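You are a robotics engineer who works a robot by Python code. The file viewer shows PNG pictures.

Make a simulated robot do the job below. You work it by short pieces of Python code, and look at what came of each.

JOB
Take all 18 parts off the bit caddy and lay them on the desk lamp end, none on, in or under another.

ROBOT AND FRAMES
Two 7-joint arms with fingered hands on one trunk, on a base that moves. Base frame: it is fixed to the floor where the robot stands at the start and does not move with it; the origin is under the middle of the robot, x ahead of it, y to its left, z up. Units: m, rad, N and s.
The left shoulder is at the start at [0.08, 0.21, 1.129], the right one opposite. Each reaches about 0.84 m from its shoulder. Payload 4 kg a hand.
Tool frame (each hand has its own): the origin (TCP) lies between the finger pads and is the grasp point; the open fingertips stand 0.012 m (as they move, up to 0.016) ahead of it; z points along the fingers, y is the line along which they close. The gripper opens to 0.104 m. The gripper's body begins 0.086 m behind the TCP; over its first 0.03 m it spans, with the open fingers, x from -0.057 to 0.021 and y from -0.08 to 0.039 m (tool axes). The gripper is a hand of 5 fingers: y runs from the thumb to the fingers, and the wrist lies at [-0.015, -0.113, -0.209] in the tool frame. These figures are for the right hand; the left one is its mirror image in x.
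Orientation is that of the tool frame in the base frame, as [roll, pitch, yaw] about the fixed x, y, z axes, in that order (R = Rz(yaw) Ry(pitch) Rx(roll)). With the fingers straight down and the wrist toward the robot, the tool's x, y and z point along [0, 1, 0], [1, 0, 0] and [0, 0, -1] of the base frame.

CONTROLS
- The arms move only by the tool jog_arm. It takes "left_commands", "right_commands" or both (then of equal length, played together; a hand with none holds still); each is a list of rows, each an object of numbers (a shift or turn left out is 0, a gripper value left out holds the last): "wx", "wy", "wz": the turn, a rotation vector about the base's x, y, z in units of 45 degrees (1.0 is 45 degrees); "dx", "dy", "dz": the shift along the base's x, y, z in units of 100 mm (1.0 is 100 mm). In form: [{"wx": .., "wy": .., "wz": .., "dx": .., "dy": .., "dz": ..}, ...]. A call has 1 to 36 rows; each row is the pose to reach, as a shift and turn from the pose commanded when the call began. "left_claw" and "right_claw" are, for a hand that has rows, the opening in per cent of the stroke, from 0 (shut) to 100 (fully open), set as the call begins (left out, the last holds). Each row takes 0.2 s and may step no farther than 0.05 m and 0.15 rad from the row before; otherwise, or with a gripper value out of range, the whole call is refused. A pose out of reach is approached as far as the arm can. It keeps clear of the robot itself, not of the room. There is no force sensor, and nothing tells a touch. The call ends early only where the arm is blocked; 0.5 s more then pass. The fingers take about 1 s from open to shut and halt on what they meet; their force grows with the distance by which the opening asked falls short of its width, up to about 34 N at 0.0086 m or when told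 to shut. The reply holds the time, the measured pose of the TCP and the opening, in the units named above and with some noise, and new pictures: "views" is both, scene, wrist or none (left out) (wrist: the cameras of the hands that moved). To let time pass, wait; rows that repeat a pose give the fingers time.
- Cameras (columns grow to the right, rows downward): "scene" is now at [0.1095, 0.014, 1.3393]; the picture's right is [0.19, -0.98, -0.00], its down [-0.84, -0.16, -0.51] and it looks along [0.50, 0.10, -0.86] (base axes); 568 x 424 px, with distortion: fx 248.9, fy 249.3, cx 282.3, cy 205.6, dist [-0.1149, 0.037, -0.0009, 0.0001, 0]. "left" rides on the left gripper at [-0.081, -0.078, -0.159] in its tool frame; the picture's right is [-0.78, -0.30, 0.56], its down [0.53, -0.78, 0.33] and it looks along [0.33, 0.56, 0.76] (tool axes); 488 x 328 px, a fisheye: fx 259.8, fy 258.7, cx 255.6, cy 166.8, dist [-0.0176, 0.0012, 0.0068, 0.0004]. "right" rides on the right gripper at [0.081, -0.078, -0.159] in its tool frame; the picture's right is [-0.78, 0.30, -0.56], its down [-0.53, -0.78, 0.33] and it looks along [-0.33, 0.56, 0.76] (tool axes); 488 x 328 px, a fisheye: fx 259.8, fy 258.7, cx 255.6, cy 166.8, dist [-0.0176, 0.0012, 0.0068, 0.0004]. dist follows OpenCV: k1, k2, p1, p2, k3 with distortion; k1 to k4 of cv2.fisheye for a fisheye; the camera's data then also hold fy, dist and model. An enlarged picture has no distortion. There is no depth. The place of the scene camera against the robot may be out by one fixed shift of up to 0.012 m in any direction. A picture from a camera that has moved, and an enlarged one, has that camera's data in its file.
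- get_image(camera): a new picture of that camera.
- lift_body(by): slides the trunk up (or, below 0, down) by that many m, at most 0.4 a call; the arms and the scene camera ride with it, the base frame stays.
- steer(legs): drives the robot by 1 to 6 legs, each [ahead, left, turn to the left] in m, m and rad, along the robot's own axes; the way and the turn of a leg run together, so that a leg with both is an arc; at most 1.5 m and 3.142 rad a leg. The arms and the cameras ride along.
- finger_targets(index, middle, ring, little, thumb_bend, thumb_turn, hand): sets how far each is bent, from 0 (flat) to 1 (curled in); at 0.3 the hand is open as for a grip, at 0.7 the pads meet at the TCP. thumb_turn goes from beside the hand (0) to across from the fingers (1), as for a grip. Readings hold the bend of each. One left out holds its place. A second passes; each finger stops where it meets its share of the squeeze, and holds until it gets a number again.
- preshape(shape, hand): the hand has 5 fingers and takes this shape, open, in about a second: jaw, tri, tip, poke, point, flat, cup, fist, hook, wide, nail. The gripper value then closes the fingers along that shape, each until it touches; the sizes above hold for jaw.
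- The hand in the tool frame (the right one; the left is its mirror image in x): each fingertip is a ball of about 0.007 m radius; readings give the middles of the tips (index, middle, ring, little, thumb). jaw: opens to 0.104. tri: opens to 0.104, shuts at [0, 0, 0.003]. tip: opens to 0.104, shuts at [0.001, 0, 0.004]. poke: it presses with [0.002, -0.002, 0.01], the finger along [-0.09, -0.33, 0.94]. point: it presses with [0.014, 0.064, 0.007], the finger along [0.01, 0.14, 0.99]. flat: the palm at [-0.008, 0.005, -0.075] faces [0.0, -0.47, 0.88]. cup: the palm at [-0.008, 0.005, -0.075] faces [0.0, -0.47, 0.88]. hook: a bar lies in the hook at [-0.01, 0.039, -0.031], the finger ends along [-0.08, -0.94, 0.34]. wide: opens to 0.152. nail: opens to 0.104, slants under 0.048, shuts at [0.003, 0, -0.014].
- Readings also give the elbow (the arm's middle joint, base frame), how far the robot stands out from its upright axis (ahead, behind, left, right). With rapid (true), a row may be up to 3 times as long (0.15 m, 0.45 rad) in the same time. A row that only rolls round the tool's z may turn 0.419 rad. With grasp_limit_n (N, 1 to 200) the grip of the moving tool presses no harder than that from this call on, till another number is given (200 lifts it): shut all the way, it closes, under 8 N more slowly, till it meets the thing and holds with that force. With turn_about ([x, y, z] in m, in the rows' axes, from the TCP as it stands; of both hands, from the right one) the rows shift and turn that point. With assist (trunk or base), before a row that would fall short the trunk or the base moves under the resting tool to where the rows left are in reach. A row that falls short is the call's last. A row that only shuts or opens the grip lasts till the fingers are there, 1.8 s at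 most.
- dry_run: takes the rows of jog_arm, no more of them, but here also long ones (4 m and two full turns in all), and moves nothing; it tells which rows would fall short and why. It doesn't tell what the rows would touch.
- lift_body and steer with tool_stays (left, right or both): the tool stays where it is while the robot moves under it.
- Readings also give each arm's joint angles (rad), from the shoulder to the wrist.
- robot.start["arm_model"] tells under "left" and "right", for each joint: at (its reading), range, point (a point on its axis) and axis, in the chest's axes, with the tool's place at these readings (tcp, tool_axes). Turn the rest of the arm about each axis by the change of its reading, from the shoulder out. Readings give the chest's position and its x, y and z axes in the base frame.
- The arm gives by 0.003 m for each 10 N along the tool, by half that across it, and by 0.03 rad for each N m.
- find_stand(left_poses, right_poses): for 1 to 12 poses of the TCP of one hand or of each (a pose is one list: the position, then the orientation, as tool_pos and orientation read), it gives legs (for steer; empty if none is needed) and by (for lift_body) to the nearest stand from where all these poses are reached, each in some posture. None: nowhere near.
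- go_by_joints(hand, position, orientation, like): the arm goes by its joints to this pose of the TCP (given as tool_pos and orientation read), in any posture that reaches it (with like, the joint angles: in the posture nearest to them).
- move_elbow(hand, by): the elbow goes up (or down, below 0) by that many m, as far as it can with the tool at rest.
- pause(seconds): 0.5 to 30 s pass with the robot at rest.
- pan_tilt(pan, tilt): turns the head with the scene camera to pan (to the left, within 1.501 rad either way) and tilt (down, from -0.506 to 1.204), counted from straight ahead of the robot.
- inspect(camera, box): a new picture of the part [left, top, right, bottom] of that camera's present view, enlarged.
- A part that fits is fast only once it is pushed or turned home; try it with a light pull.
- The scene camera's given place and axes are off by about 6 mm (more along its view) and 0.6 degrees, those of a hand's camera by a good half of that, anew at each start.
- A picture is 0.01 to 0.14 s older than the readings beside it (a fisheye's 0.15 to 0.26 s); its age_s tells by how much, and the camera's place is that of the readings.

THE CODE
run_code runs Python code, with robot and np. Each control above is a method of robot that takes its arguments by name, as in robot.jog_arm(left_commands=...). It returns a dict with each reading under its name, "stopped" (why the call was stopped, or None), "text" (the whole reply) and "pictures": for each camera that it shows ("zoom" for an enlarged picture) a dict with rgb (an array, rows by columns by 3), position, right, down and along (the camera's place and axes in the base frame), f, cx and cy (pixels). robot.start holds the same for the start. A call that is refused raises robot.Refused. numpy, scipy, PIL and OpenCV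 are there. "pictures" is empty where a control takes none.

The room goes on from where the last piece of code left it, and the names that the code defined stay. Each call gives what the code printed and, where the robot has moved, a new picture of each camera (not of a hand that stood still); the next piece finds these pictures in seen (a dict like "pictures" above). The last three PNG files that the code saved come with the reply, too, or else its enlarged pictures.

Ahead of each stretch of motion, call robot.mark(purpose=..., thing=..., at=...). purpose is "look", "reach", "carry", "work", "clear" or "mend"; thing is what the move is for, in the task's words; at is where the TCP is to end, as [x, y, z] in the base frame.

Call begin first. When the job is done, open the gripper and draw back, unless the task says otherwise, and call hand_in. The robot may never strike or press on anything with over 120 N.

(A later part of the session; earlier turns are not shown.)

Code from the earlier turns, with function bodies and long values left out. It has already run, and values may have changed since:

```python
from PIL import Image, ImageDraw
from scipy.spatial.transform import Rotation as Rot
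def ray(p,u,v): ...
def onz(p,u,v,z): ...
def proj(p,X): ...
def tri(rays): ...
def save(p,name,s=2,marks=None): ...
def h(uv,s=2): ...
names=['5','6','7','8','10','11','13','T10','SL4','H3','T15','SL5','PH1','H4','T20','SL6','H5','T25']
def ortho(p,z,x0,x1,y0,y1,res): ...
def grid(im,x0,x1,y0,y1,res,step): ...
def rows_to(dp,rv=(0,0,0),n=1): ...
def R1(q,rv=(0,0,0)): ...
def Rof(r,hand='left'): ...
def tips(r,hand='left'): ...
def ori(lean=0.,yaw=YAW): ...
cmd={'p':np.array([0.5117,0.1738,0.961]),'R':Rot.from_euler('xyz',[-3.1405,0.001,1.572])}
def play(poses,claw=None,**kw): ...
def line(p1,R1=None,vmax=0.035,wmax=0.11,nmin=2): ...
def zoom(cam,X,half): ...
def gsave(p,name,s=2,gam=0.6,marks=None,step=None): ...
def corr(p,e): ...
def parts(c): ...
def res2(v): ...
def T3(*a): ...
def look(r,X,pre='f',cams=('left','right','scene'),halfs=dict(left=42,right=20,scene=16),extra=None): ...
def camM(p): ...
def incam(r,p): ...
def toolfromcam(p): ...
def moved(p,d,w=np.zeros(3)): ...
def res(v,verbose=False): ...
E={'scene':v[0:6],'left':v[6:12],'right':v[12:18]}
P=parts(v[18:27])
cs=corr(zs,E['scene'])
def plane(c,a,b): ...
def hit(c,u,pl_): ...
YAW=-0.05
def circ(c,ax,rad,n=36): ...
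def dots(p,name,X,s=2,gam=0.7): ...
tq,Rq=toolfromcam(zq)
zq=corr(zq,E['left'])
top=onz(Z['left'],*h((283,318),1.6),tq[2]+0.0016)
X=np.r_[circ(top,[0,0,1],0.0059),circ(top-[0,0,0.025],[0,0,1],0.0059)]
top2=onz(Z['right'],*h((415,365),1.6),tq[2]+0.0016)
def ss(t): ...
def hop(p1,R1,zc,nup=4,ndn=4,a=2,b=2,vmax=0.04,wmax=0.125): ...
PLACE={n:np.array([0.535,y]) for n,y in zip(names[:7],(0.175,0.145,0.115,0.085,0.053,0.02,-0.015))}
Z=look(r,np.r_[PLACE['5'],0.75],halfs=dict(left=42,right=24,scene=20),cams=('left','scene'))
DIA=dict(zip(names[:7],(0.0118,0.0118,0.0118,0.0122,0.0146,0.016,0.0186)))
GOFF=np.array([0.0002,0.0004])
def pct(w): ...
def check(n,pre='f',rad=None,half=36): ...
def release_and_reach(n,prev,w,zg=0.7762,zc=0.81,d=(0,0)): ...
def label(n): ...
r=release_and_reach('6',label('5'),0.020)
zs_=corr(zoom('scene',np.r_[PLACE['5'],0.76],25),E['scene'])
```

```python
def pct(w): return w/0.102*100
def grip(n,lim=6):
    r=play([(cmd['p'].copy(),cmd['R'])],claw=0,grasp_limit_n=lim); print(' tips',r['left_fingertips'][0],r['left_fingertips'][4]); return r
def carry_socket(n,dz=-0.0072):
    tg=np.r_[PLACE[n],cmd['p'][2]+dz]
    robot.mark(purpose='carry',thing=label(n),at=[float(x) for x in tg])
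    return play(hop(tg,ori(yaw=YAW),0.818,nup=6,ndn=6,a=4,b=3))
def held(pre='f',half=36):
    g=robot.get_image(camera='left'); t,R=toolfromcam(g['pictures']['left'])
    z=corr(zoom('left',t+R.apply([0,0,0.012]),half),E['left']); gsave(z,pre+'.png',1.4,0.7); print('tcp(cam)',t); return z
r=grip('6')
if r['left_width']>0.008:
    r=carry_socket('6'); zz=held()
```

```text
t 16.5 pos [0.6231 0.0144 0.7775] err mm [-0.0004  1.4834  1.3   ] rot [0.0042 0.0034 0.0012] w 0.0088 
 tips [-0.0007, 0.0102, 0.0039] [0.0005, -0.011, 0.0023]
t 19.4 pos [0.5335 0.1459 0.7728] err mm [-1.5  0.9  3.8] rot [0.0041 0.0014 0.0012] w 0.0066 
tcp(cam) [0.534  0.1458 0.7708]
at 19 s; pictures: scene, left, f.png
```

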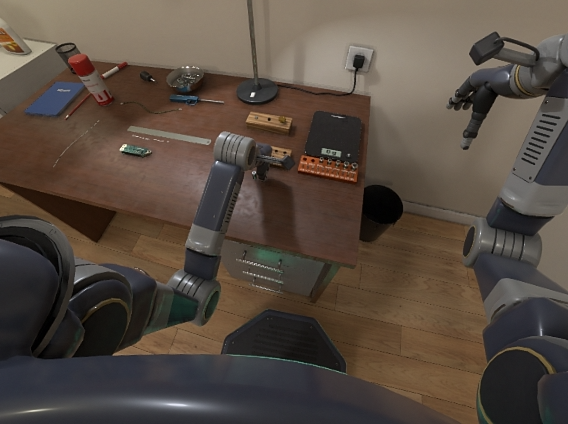

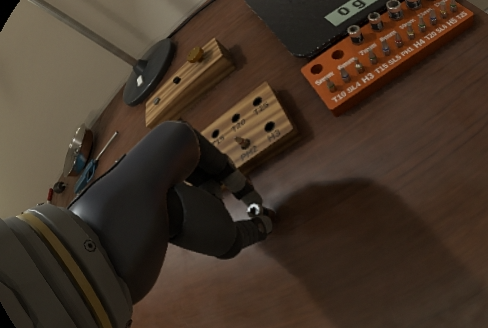

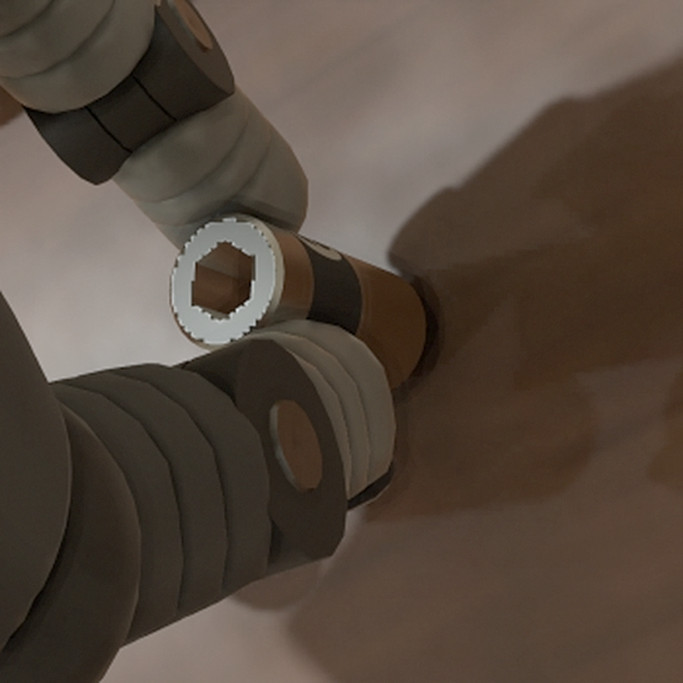

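```python
print(r['left_fingertips'],r['left_bend'])
GOFF=np.array([0.0,-0.0002])
r=release_and_reach('7',label('6'),0.019,zg=0.7757)
zz,t=check('7')
def deskview(name='p.png',cam='scene',X=(0.50,0.08,0.75),half=55):
    z=corr(zoom(cam,X,half),E[cam]); gsave(z,name,1.5,0.8); return z
_=deskview(cam='right',X=(0.535,0.13,0.75),half=30)
```

```text
[[-0.0011, 0.0088, 0.004], [0.0083, -0.0017, -0.0579], [0.0249, -0.0048, -0.0647], [0.0368, -0.0063, -0.0702], [-0.0012, -0.0133, 0.0023]] [0.67, 1.0, 1.0, 1.0, 0.66, 1.0]
t 20.9 pos [0.5336 0.1466 0.7703] err mm [-1.4  1.6  1.3] rot [0.0042 0.0034 0.0012] w 0.0186 
t 23.9 pos [ 0.62   -0.0121  0.7788] err mm [-1.6214  0.5527  3.1   ] rot [0.0041 0.0014 0.0012] w 0.0199 
tcp(cam) [ 0.62   -0.0117  0.7765] part [ 0.6216 -0.0125  0.7786] diff mm [ 1.5846 -0.7506  2.0838]
at 24 s; pictures: scene, left, f.png, p.png
```

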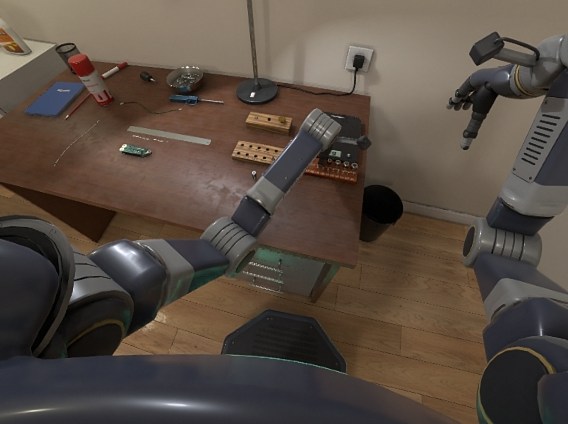

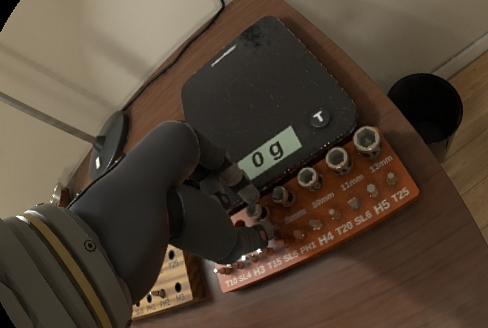

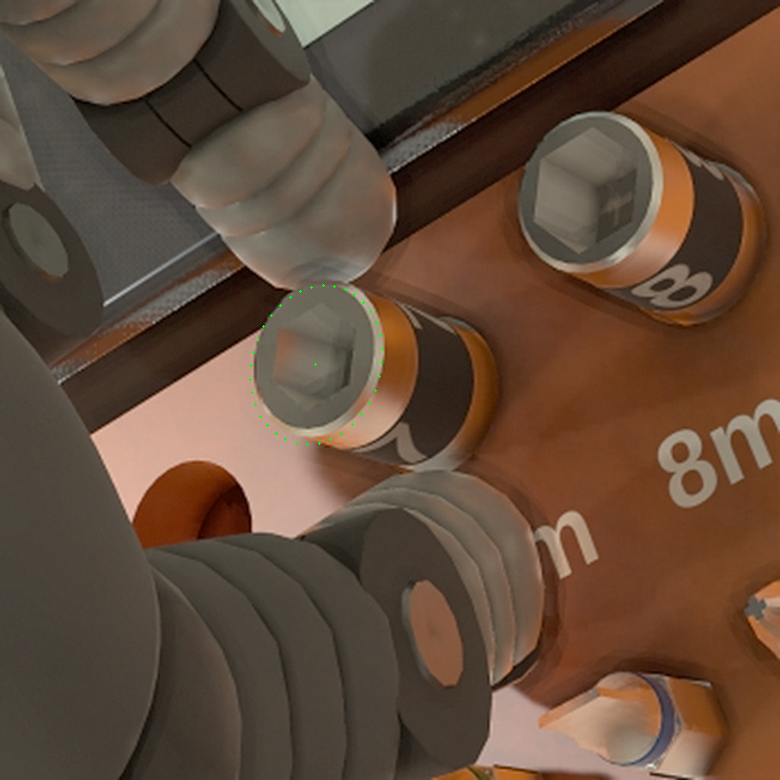

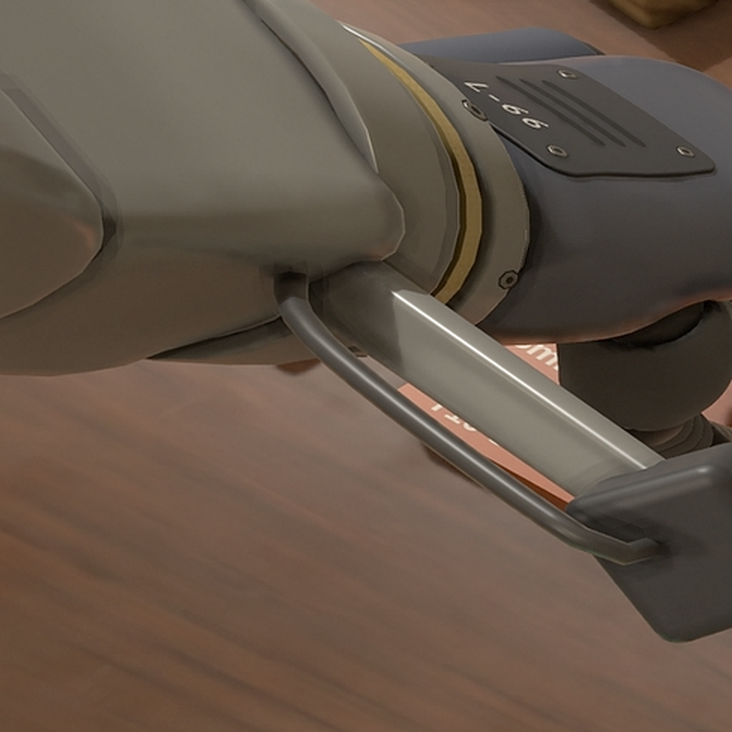

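```python
r=grip('7')
if r['left_width']>0.005:
    r=carry_socket('7'); zz=held()
_=deskview(X=(0.535,0.14,0.75),half=25)
```

```text
t 25.0 pos [ 0.6197 -0.0121  0.7776] err mm [-1.9214  0.5527  1.9   ] rot [0.0042 0.0034 0.0012] w 0.0095 
 tips [-0.0013, 0.0106, 0.0046] [0.0001, -0.0105, 0.003]
t 28.1 pos [0.5345 0.1158 0.7721] err mm [-0.5  0.8  3.6] rot [0.0041 0.0014 0.0032] w 0.0095 
tcp(cam) [0.5346 0.1162 0.7702]
at 28 s; pictures: scene, left, f.png, p.png
```

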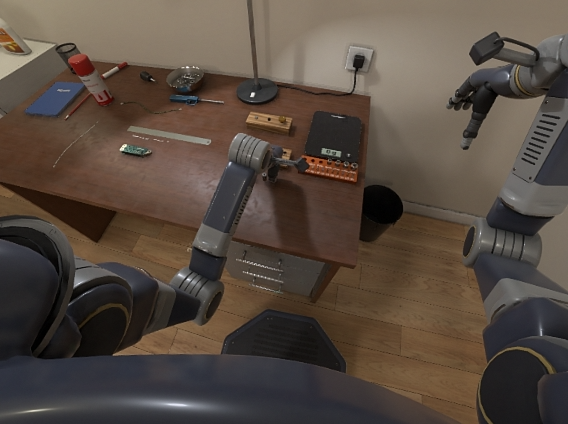

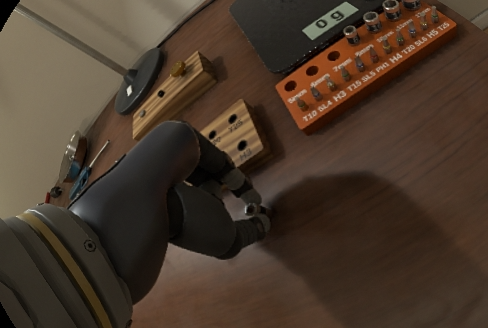

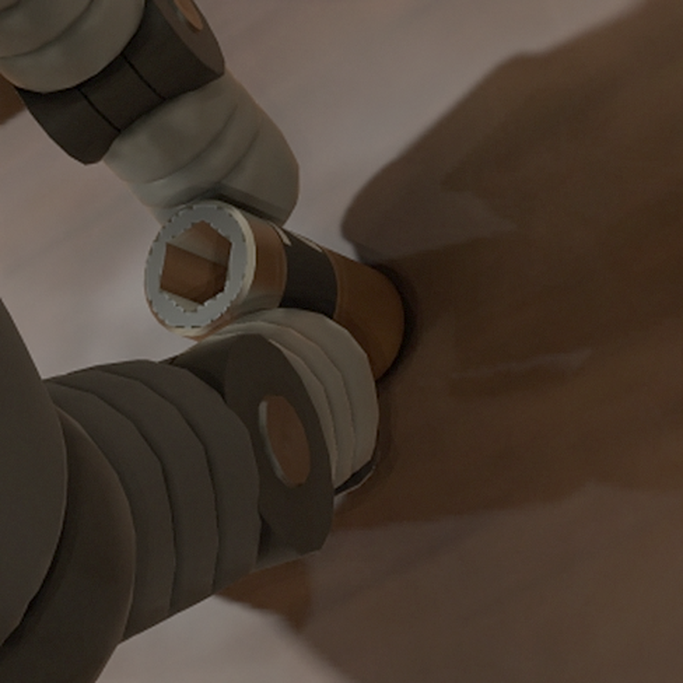

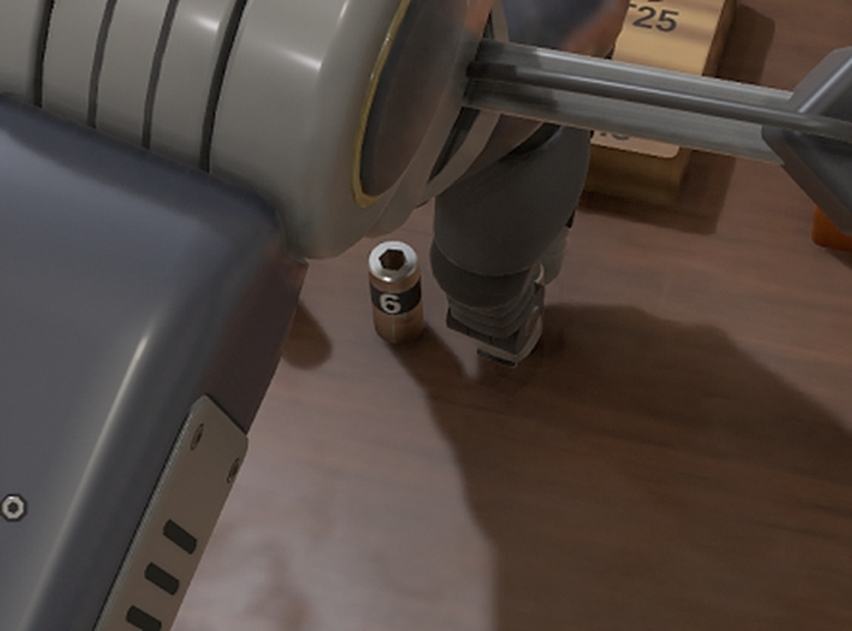

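```python
GOFF=np.array([0.0004,-0.0002])
r=release_and_reach('8',label('7'),0.0195,zg=0.7757)
zz,t=check('8')
```

```text
t 29.6 pos [0.5352 0.1162 0.77  ] err mm [0.2 1.2 1.5] rot [0.0042 0.0034 0.0012] w 0.0188 
t 32.4 pos [ 0.6204 -0.0367  0.78  ] err mm [-0.3424  0.9219  4.3   ] rot [ 0.0007 -0.0056  0.0022] w 0.0195 
tcp(cam) [ 0.6201 -0.0358  0.7787] part [ 0.6203 -0.0374  0.7786] diff mm [ 0.2913 -1.6078 -0.1414]
at 32 s; pictures: scene, left, f.png
```

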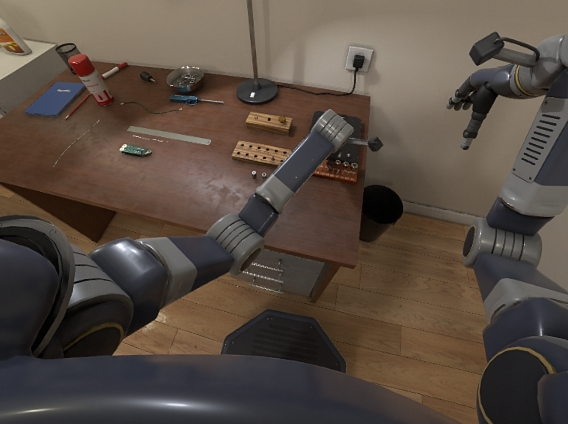

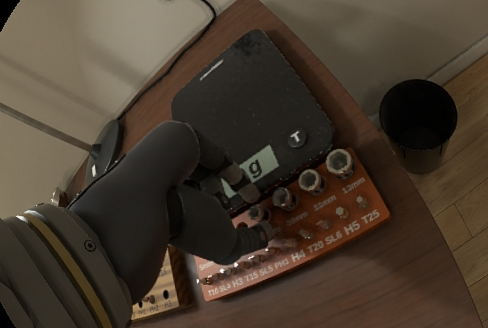

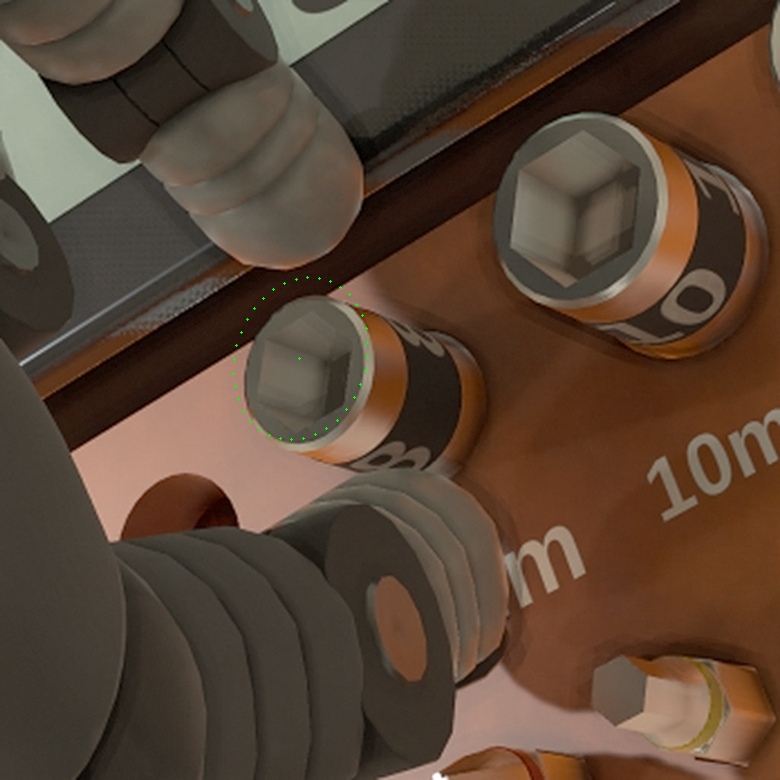

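```python
z1=zoom('left',[0.665,-0.035,0.767],35); gsave(z1,'j1.png',1.4,0.8)
z2=zoom('right',[0.635,-0.036,0.77],30); gsave(z2,'j2.png',1.4,0.8)
z3=zoom('left',[0.595,-0.036,0.775],30); gsave(z3,'j3.png',1.4,0.7)
print(r['left_joint angles'],r['left_fingertips'],r['chest position'],r['chest axes'])
```

```text
[-0.408, 0.771, -0.157, 1.044, -0.202, -1.232, 0.517] [[0.0005, 0.016, 0.0037], [0.0093, -0.0033, -0.046], [0.0259, -0.0074, -0.0548], [0.0364, -0.0085, -0.0622], [0.0003, -0.0184, 0.0034]] [0.0033, -0.0017, 1.131] [[1.0, -0.0001, -0.0024], [0.0001, 1.0, 0.001], [0.0024, -0.001, 1.0]]
at 32 s; pictures: j1.png, j2.png, j3.png
```

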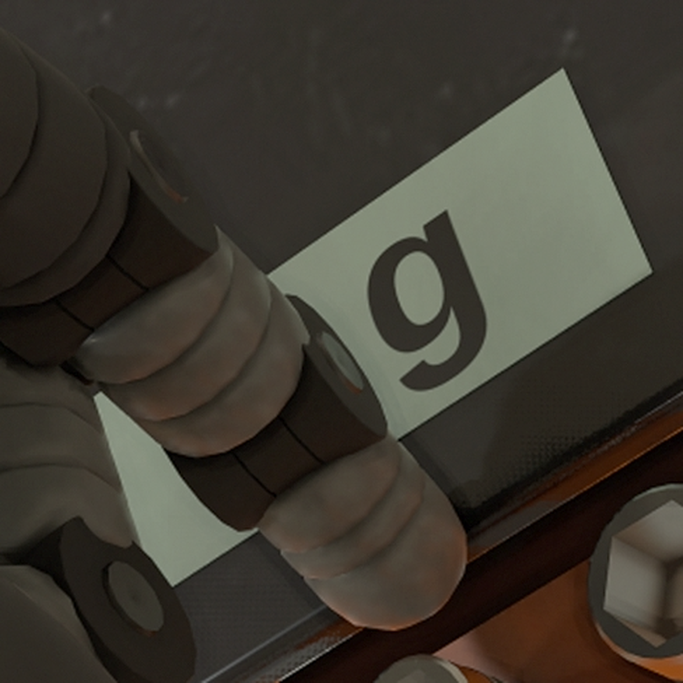

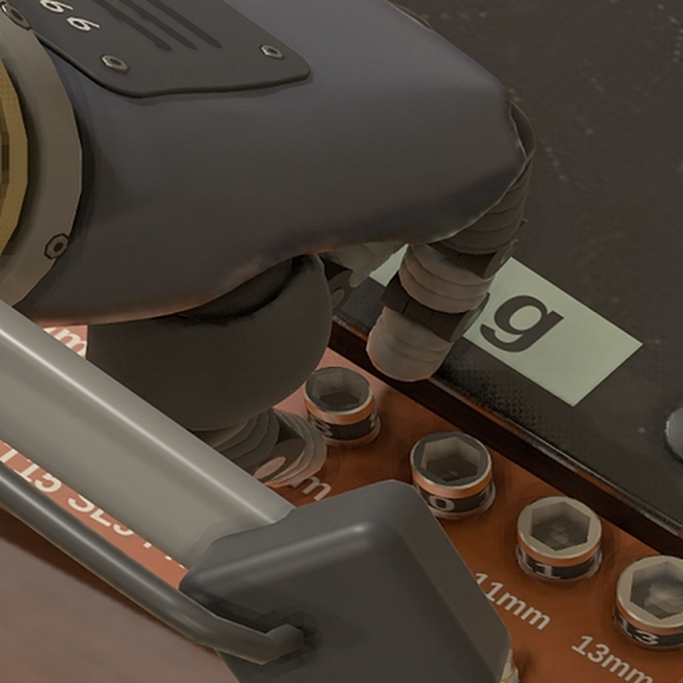

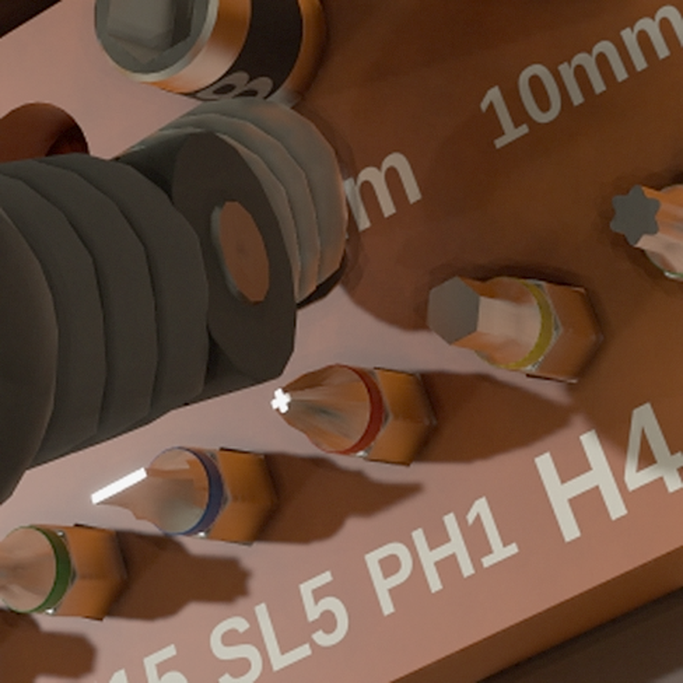

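```python
r=grip('8'); print(r['chest position'])
zz,t=check('8')
```

```text
t 33.7 pos [ 0.619  -0.0359  0.7764] err mm [-1.7424  1.7219  0.7   ] rot [0.0042 0.0034 0.0012] w 0.0084 
 tips [-0.0005, 0.0106, 0.0045] [0.0007, -0.0121, 0.0029]
[0.0034, -0.0007, 1.1298]
tcp(cam) [ 0.6205 -0.0365  0.7759] part [ 0.6203 -0.0374  0.7786] diff mm [-0.1325 -0.9527  2.6985]
at 34 s; pictures: scene, left, f.png
```

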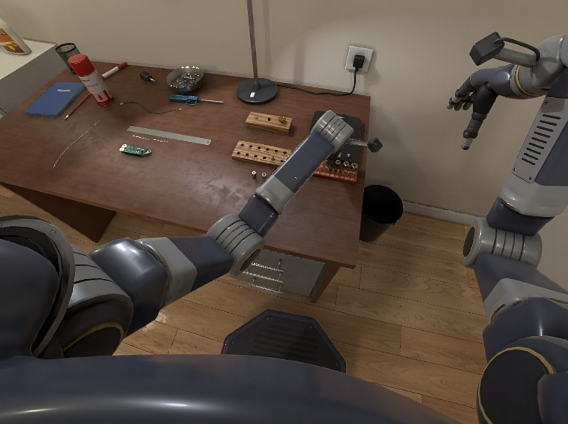

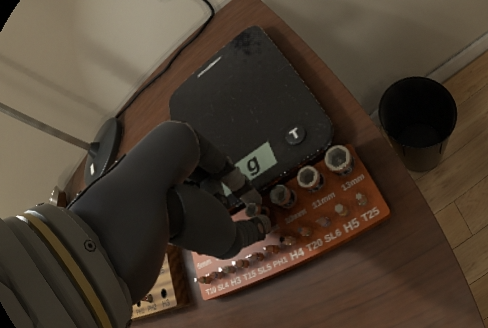

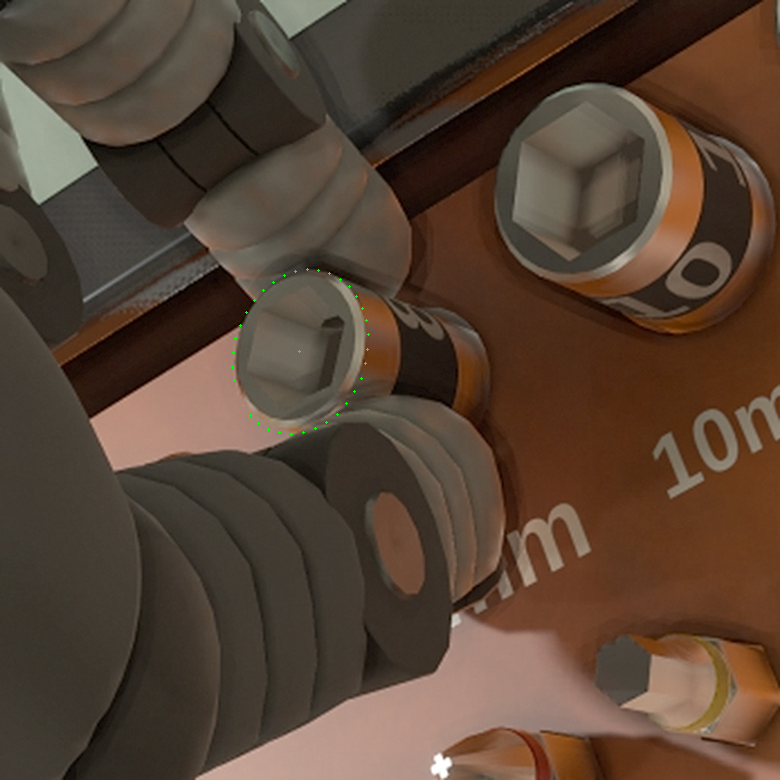

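```python
r=carry_socket('8',dz=-0.007); zz=held()
```

```text
t 36.6 pos [0.5355 0.0861 0.7714] err mm [0.5 1.1 2.7] rot [0.0041 0.0014 0.0012] w 0.009 
tcp(cam) [0.5338 0.0867 0.7705]
at 37 s; pictures: scene, left, f.png
```

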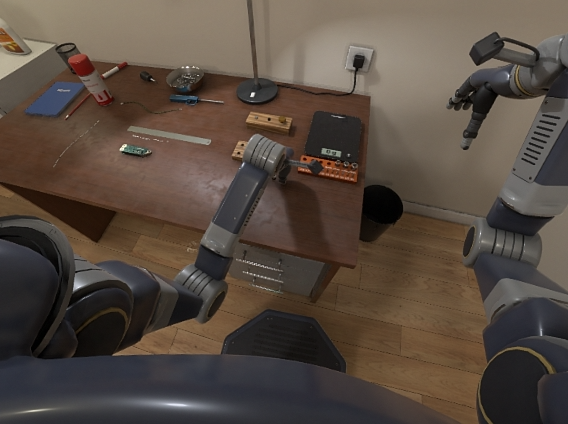

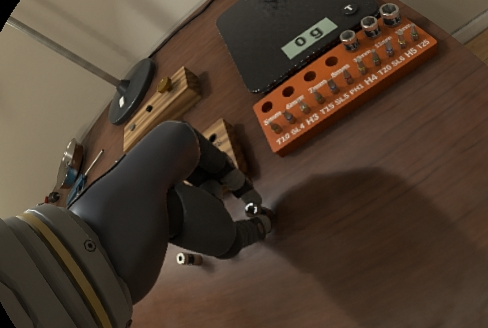

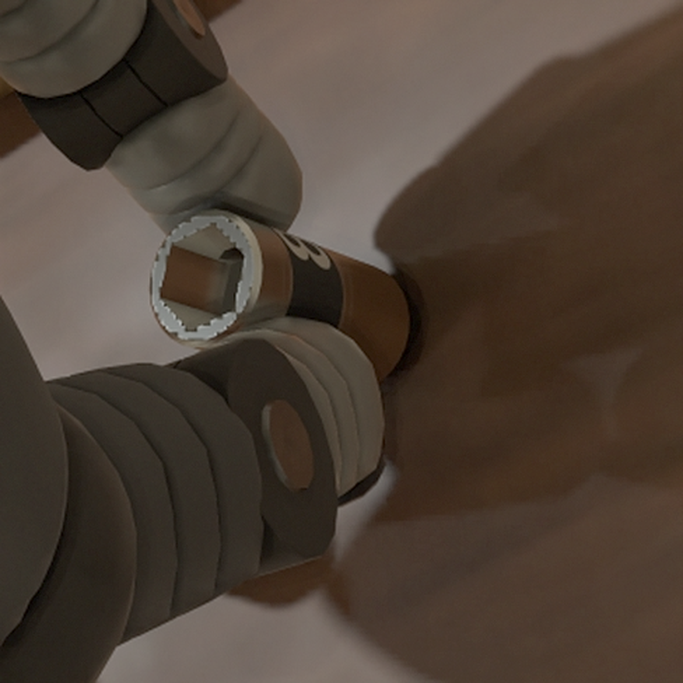

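```python
GOFF=np.array([0.0,-0.0006])
r=release_and_reach('10',label('8'),0.0212,zg=0.777)
zz,t=check('10',half=42)
```

```text
t 38.1 pos [0.5356 0.086  0.771 ] err mm [0.6 1.  2.3] rot [0.0042 0.0034 0.0012] w 0.0216 
t 40.8 pos [ 0.619 -0.063  0.779] err mm [-0.0634 -0.0089  2.    ] rot [ 0.003  -0.0007  0.0012] w 0.0215 
tcp(cam) [ 0.6185 -0.0623  0.7803] part [ 0.6191 -0.0624  0.7786] diff mm [ 0.5386 -0.0623 -1.7068]
at 41 s; pictures: scene, left, f.png
```

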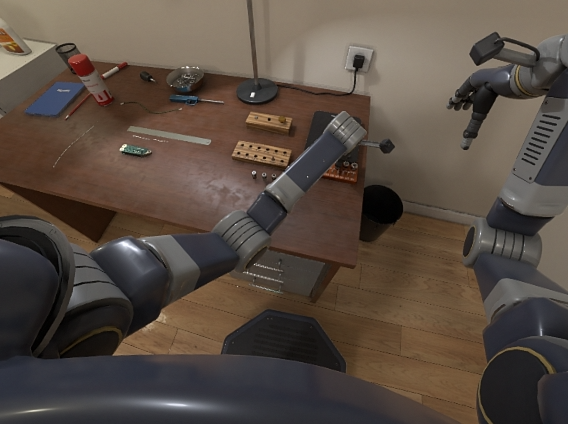

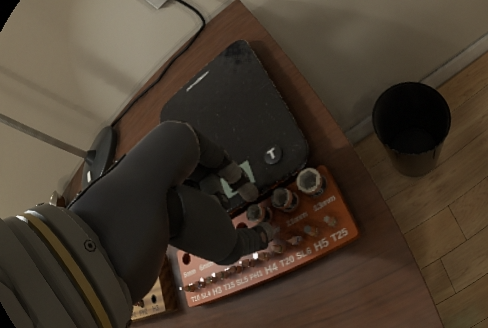

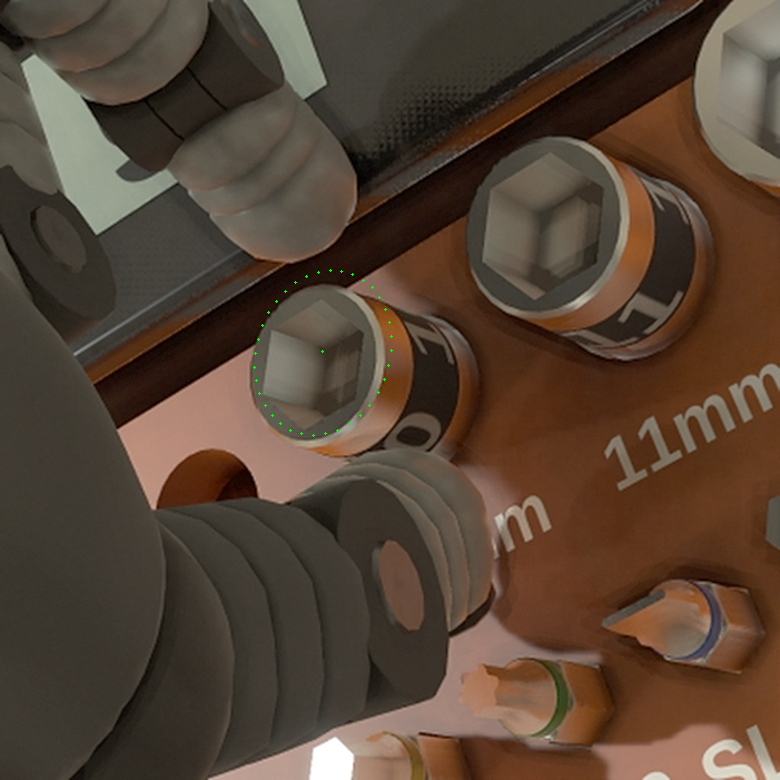

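```python
r=grip('10')
zz,t=check('10',half=42)
```

```text
t 42.1 pos [ 0.6189 -0.0626  0.7766] err mm [-0.1634  0.3911 -0.4   ] rot [0.0042 0.0034 0.0022] w 0.0117 
 tips [-0.0009, 0.0115, 0.004] [0.0004, -0.0126, 0.0021]
tcp(cam) [ 0.6175 -0.0613  0.7759] part [ 0.6191 -0.0624  0.7786] diff mm [ 1.5713 -1.083   2.617 ]
at 42 s; pictures: scene, left, f.png
```

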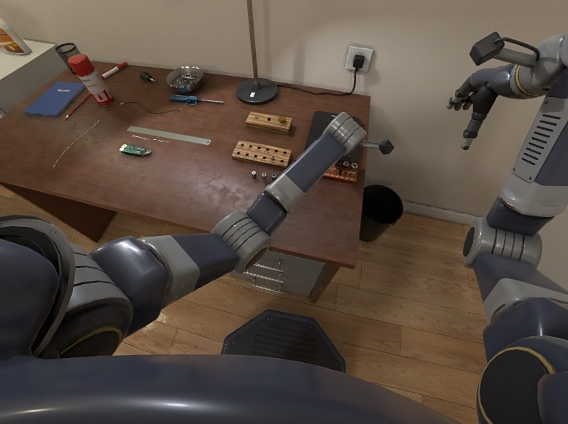

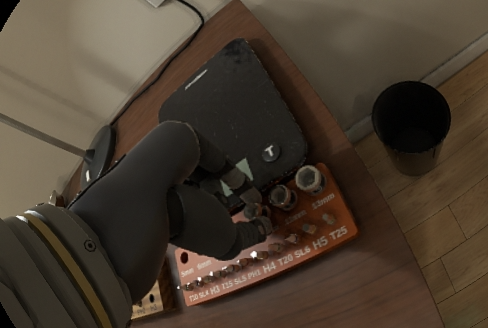

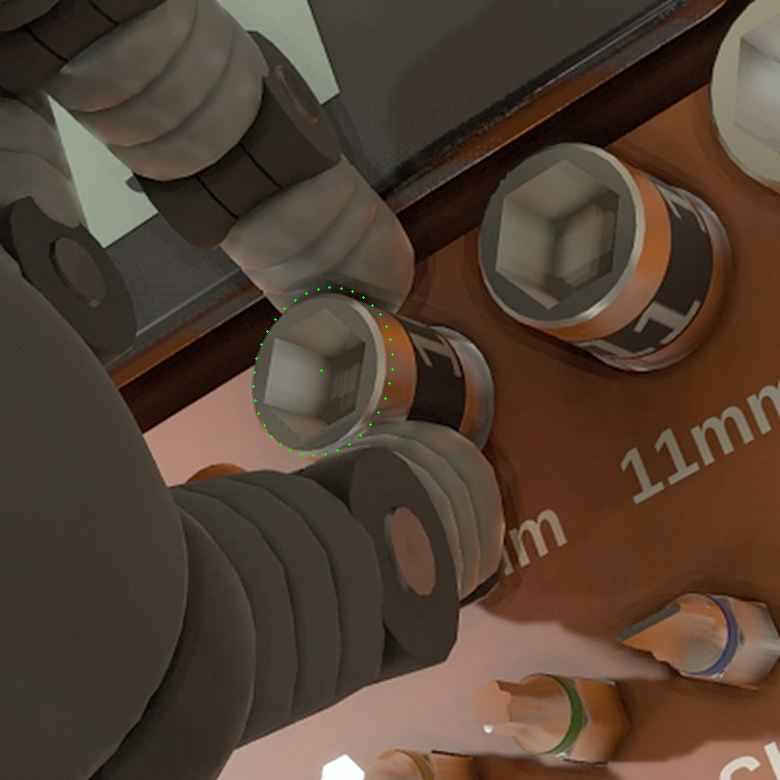

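```python
r=carry_socket('10',dz=-0.008); zz=held()
```

```text
t 45.2 pos [0.5348 0.0554 0.7712] err mm [-0.2  2.4  2.2] rot [0.0041 0.0014 0.0022] w 0.0098 
tcp(cam) [0.5337 0.0546 0.7709]
at 45 s; pictures: scene, left, f.png
```

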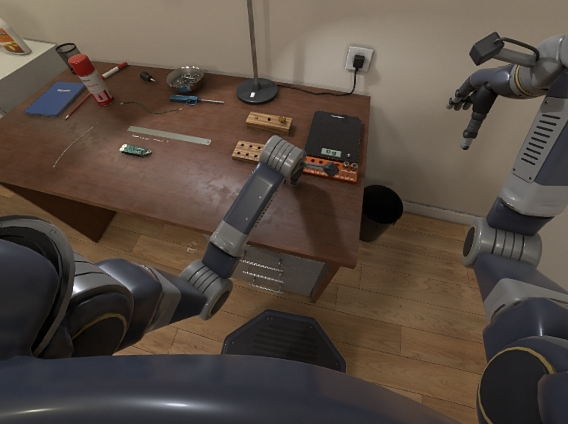

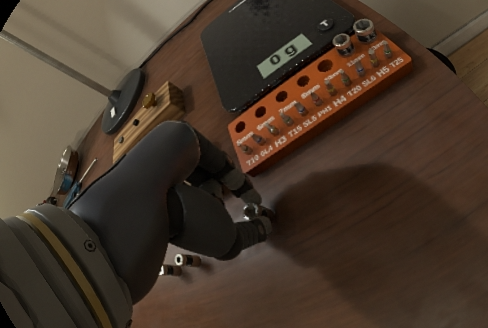

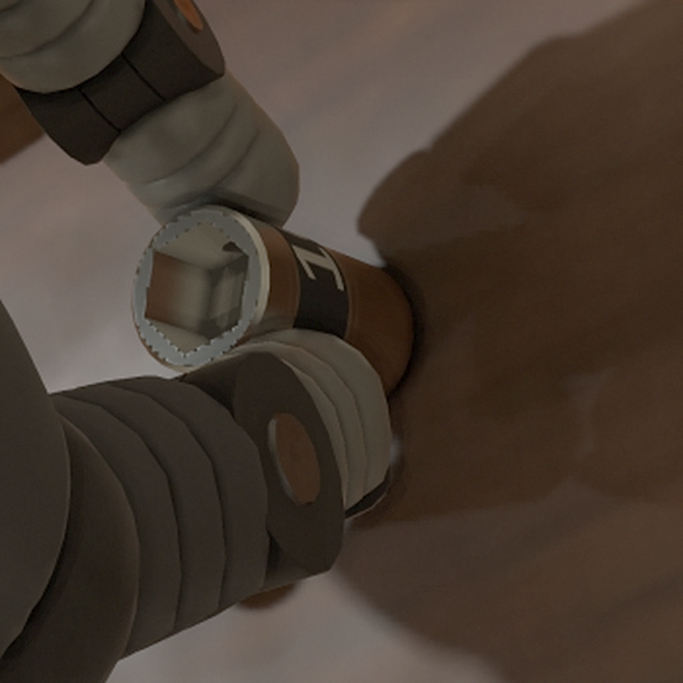

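```python
GOFF=np.array([0.0,0.0])
r=release_and_reach('11',label('10'),0.0225,zg=0.7775)
zz,t=check('11',half=42)
```

```text
t 46.7 pos [0.5346 0.054  0.7713] err mm [-0.4  1.   2.3] rot [0.0042 0.0034 0.0022] w 0.0233 
t 49.3 pos [ 0.6162 -0.0855  0.7799] err mm [-1.5844  1.8603  2.4   ] rot [ 0.002  -0.0007  0.0012] w 0.0233 
tcp(cam) [ 0.6181 -0.0877  0.7791] part [ 0.6178 -0.0874  0.7786] diff mm [-0.3583  0.3875 -0.5496]
at 49 s; pictures: scene, left, f.png
```

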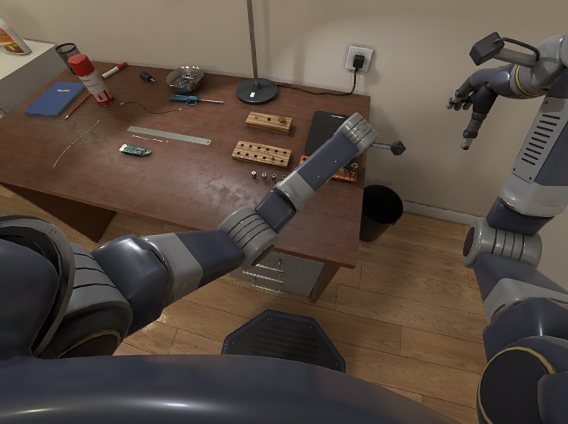

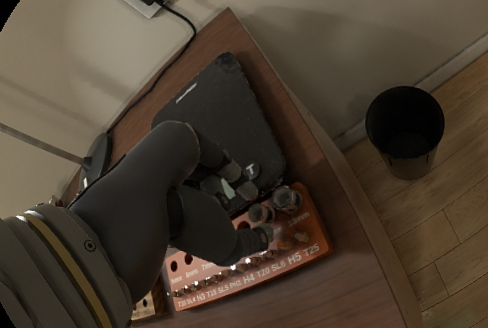

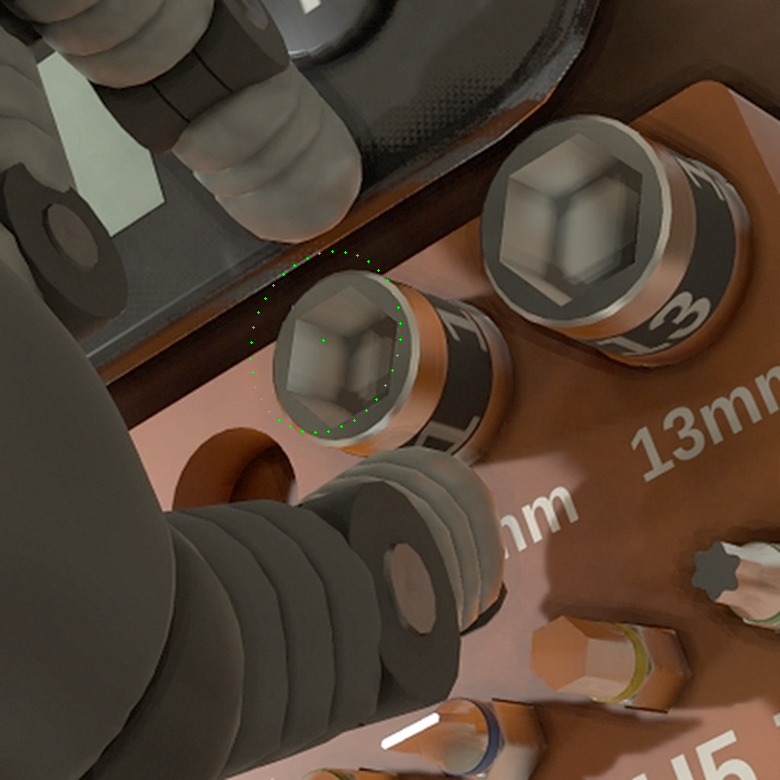

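```python
r=grip('11')
zz,t=check('11',half=42)
```

```text
t 50.4 pos [ 0.6172 -0.0866  0.7779] err mm [-0.5844  0.7603  0.4   ] rot [0.0041 0.0024 0.0022] w 0.0141 
 tips [-0.0014, 0.0122, 0.0034] [0.0001, -0.0152, 0.0023]
tcp(cam) [ 0.6171 -0.0874  0.7776] part [ 0.6178 -0.0874  0.7786] diff mm [0.7208 0.0443 0.9218]
at 50 s; pictures: scene, left, f.png
```

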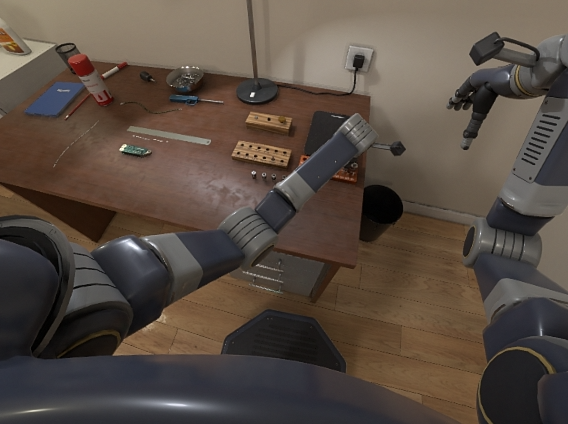

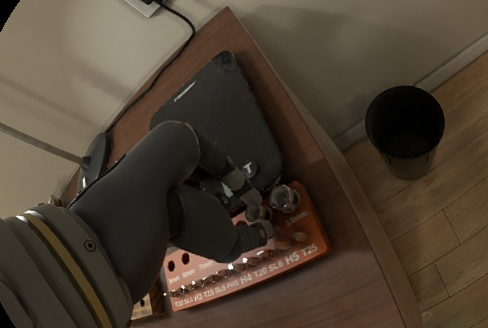

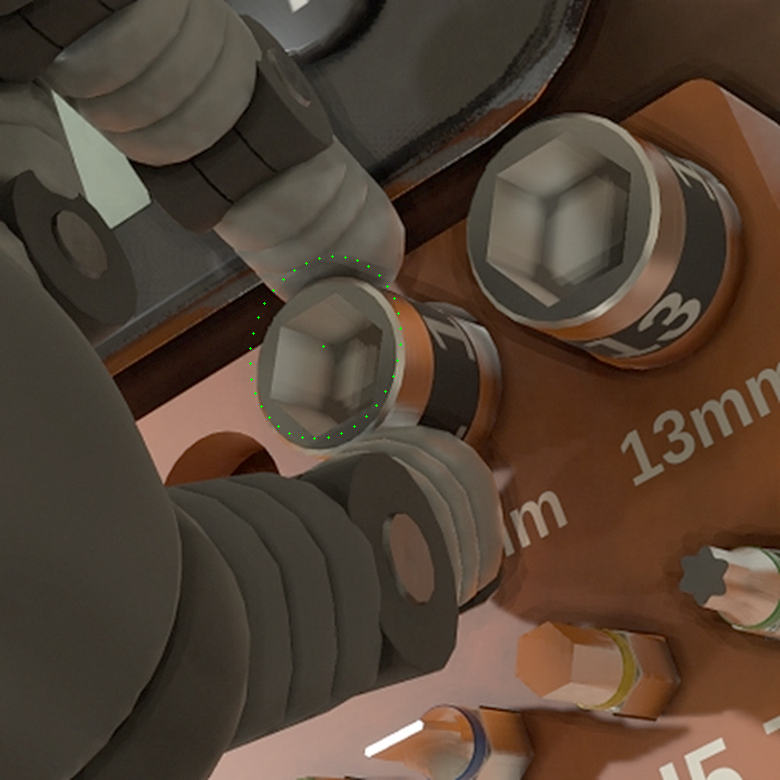

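```python
r=carry_socket('11',dz=-0.0075); zz=held()
```

```text
t 53.3 pos [0.5338 0.0205 0.7734] err mm [-1.2  0.5  3.4] rot [ 0.003  -0.0007  0.0002] w 0.0102 
tcp(cam) [0.5346 0.0204 0.7728]
at 53 s; pictures: scene, left, f.png
```

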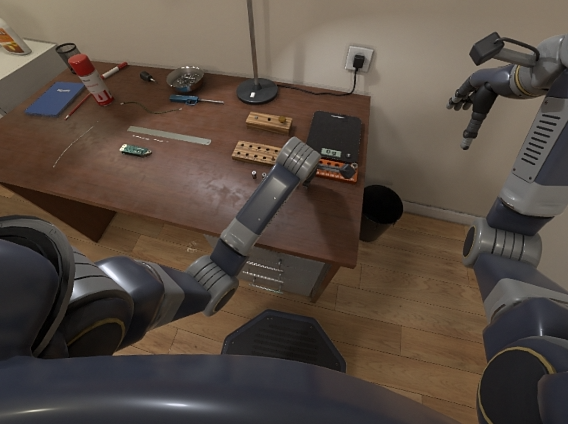

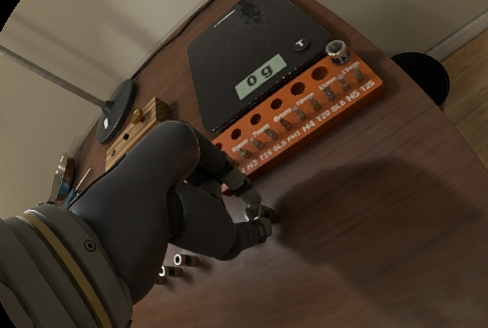

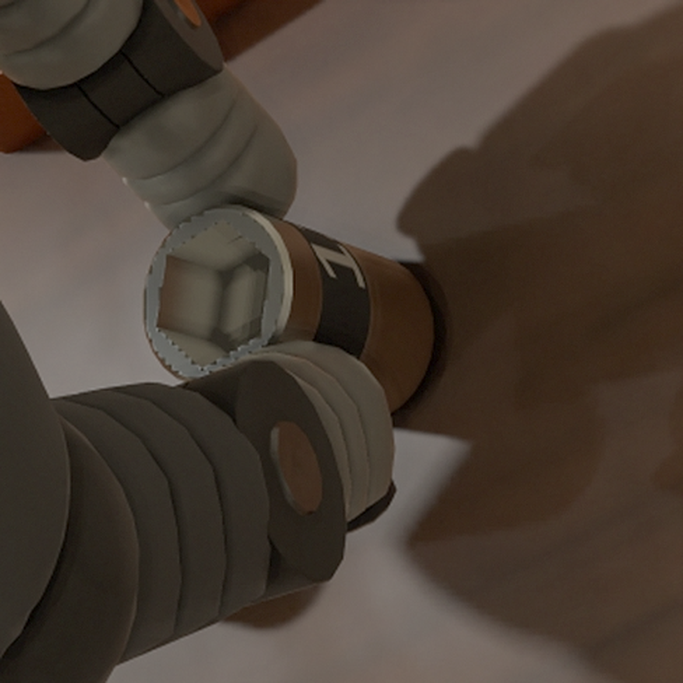

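```python
GOFF=np.array([0.0,0.0])
r=release_and_reach('13',label('11'),0.0238,zg=0.7775)
zz,t=check('13',half=46)
```

```text
t 54.8 pos [0.5341 0.0207 0.7715] err mm [-0.9  0.7  1.5] rot [0.0032 0.0044 0.0012] w 0.0221 
t 57.4 pos [ 0.6155 -0.1118  0.7796] err mm [-1.0055  0.5296  2.1   ] rot [ 0.004  -0.0008  0.0012] w 0.0222 
tcp(cam) [ 0.6168 -0.1108  0.7792] part [ 0.6165 -0.1123  0.7786] diff mm [-0.2695 -1.5137 -0.6369]
at 58 s; pictures: scene, left, f.png
```

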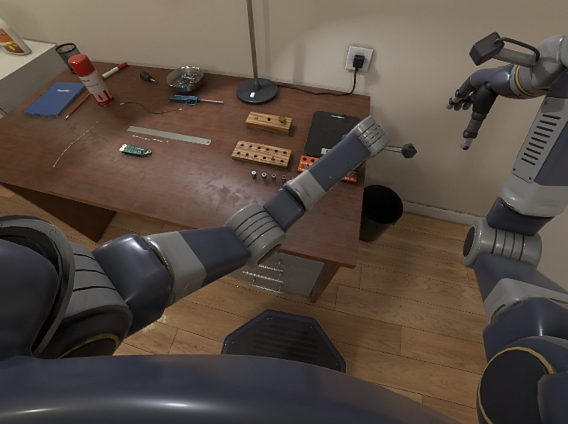

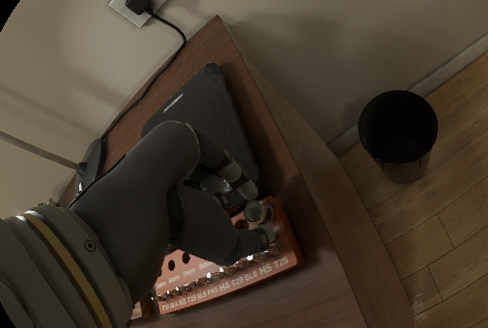

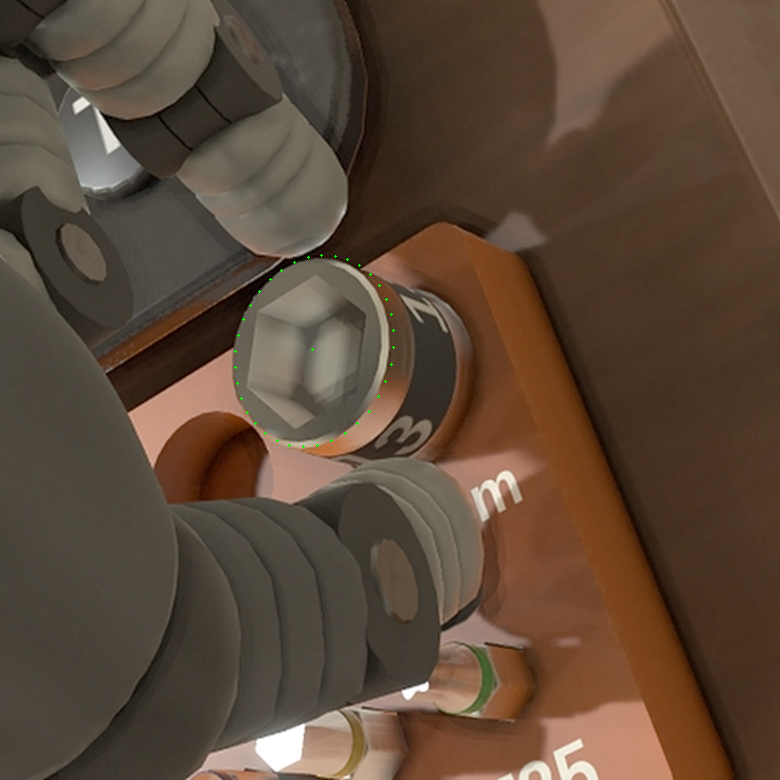

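```python
r=grip('13')
zz,t=check('13',pre='e',half=46)
if r['left_width']>0.011:
    r=carry_socket('13',dz=-0.0075); zz=held()
```

```text
t 58.6 pos [ 0.6154 -0.111   0.7788] err mm [-1.1055  1.3296  1.3   ] rot [0.0051 0.0023 0.0022] w 0.0136 
 tips [0.0, 0.0134, 0.004] [-0.001, -0.0149, 0.0032]
tcp(cam) [ 0.6161 -0.1112  0.7767] part [ 0.6165 -0.1123  0.7786] diff mm [ 0.3949 -1.1028  1.816 ]
t 61.4 pos [ 0.5339 -0.0151  0.7734] err mm [-1.1 -0.1  3.4] rot [0.005  0.0002 0.0052] w 0.0125 
tcp(cam) [ 0.5344 -0.013   0.7727]
at 61 s; pictures: scene, left, e.png, f.png
```

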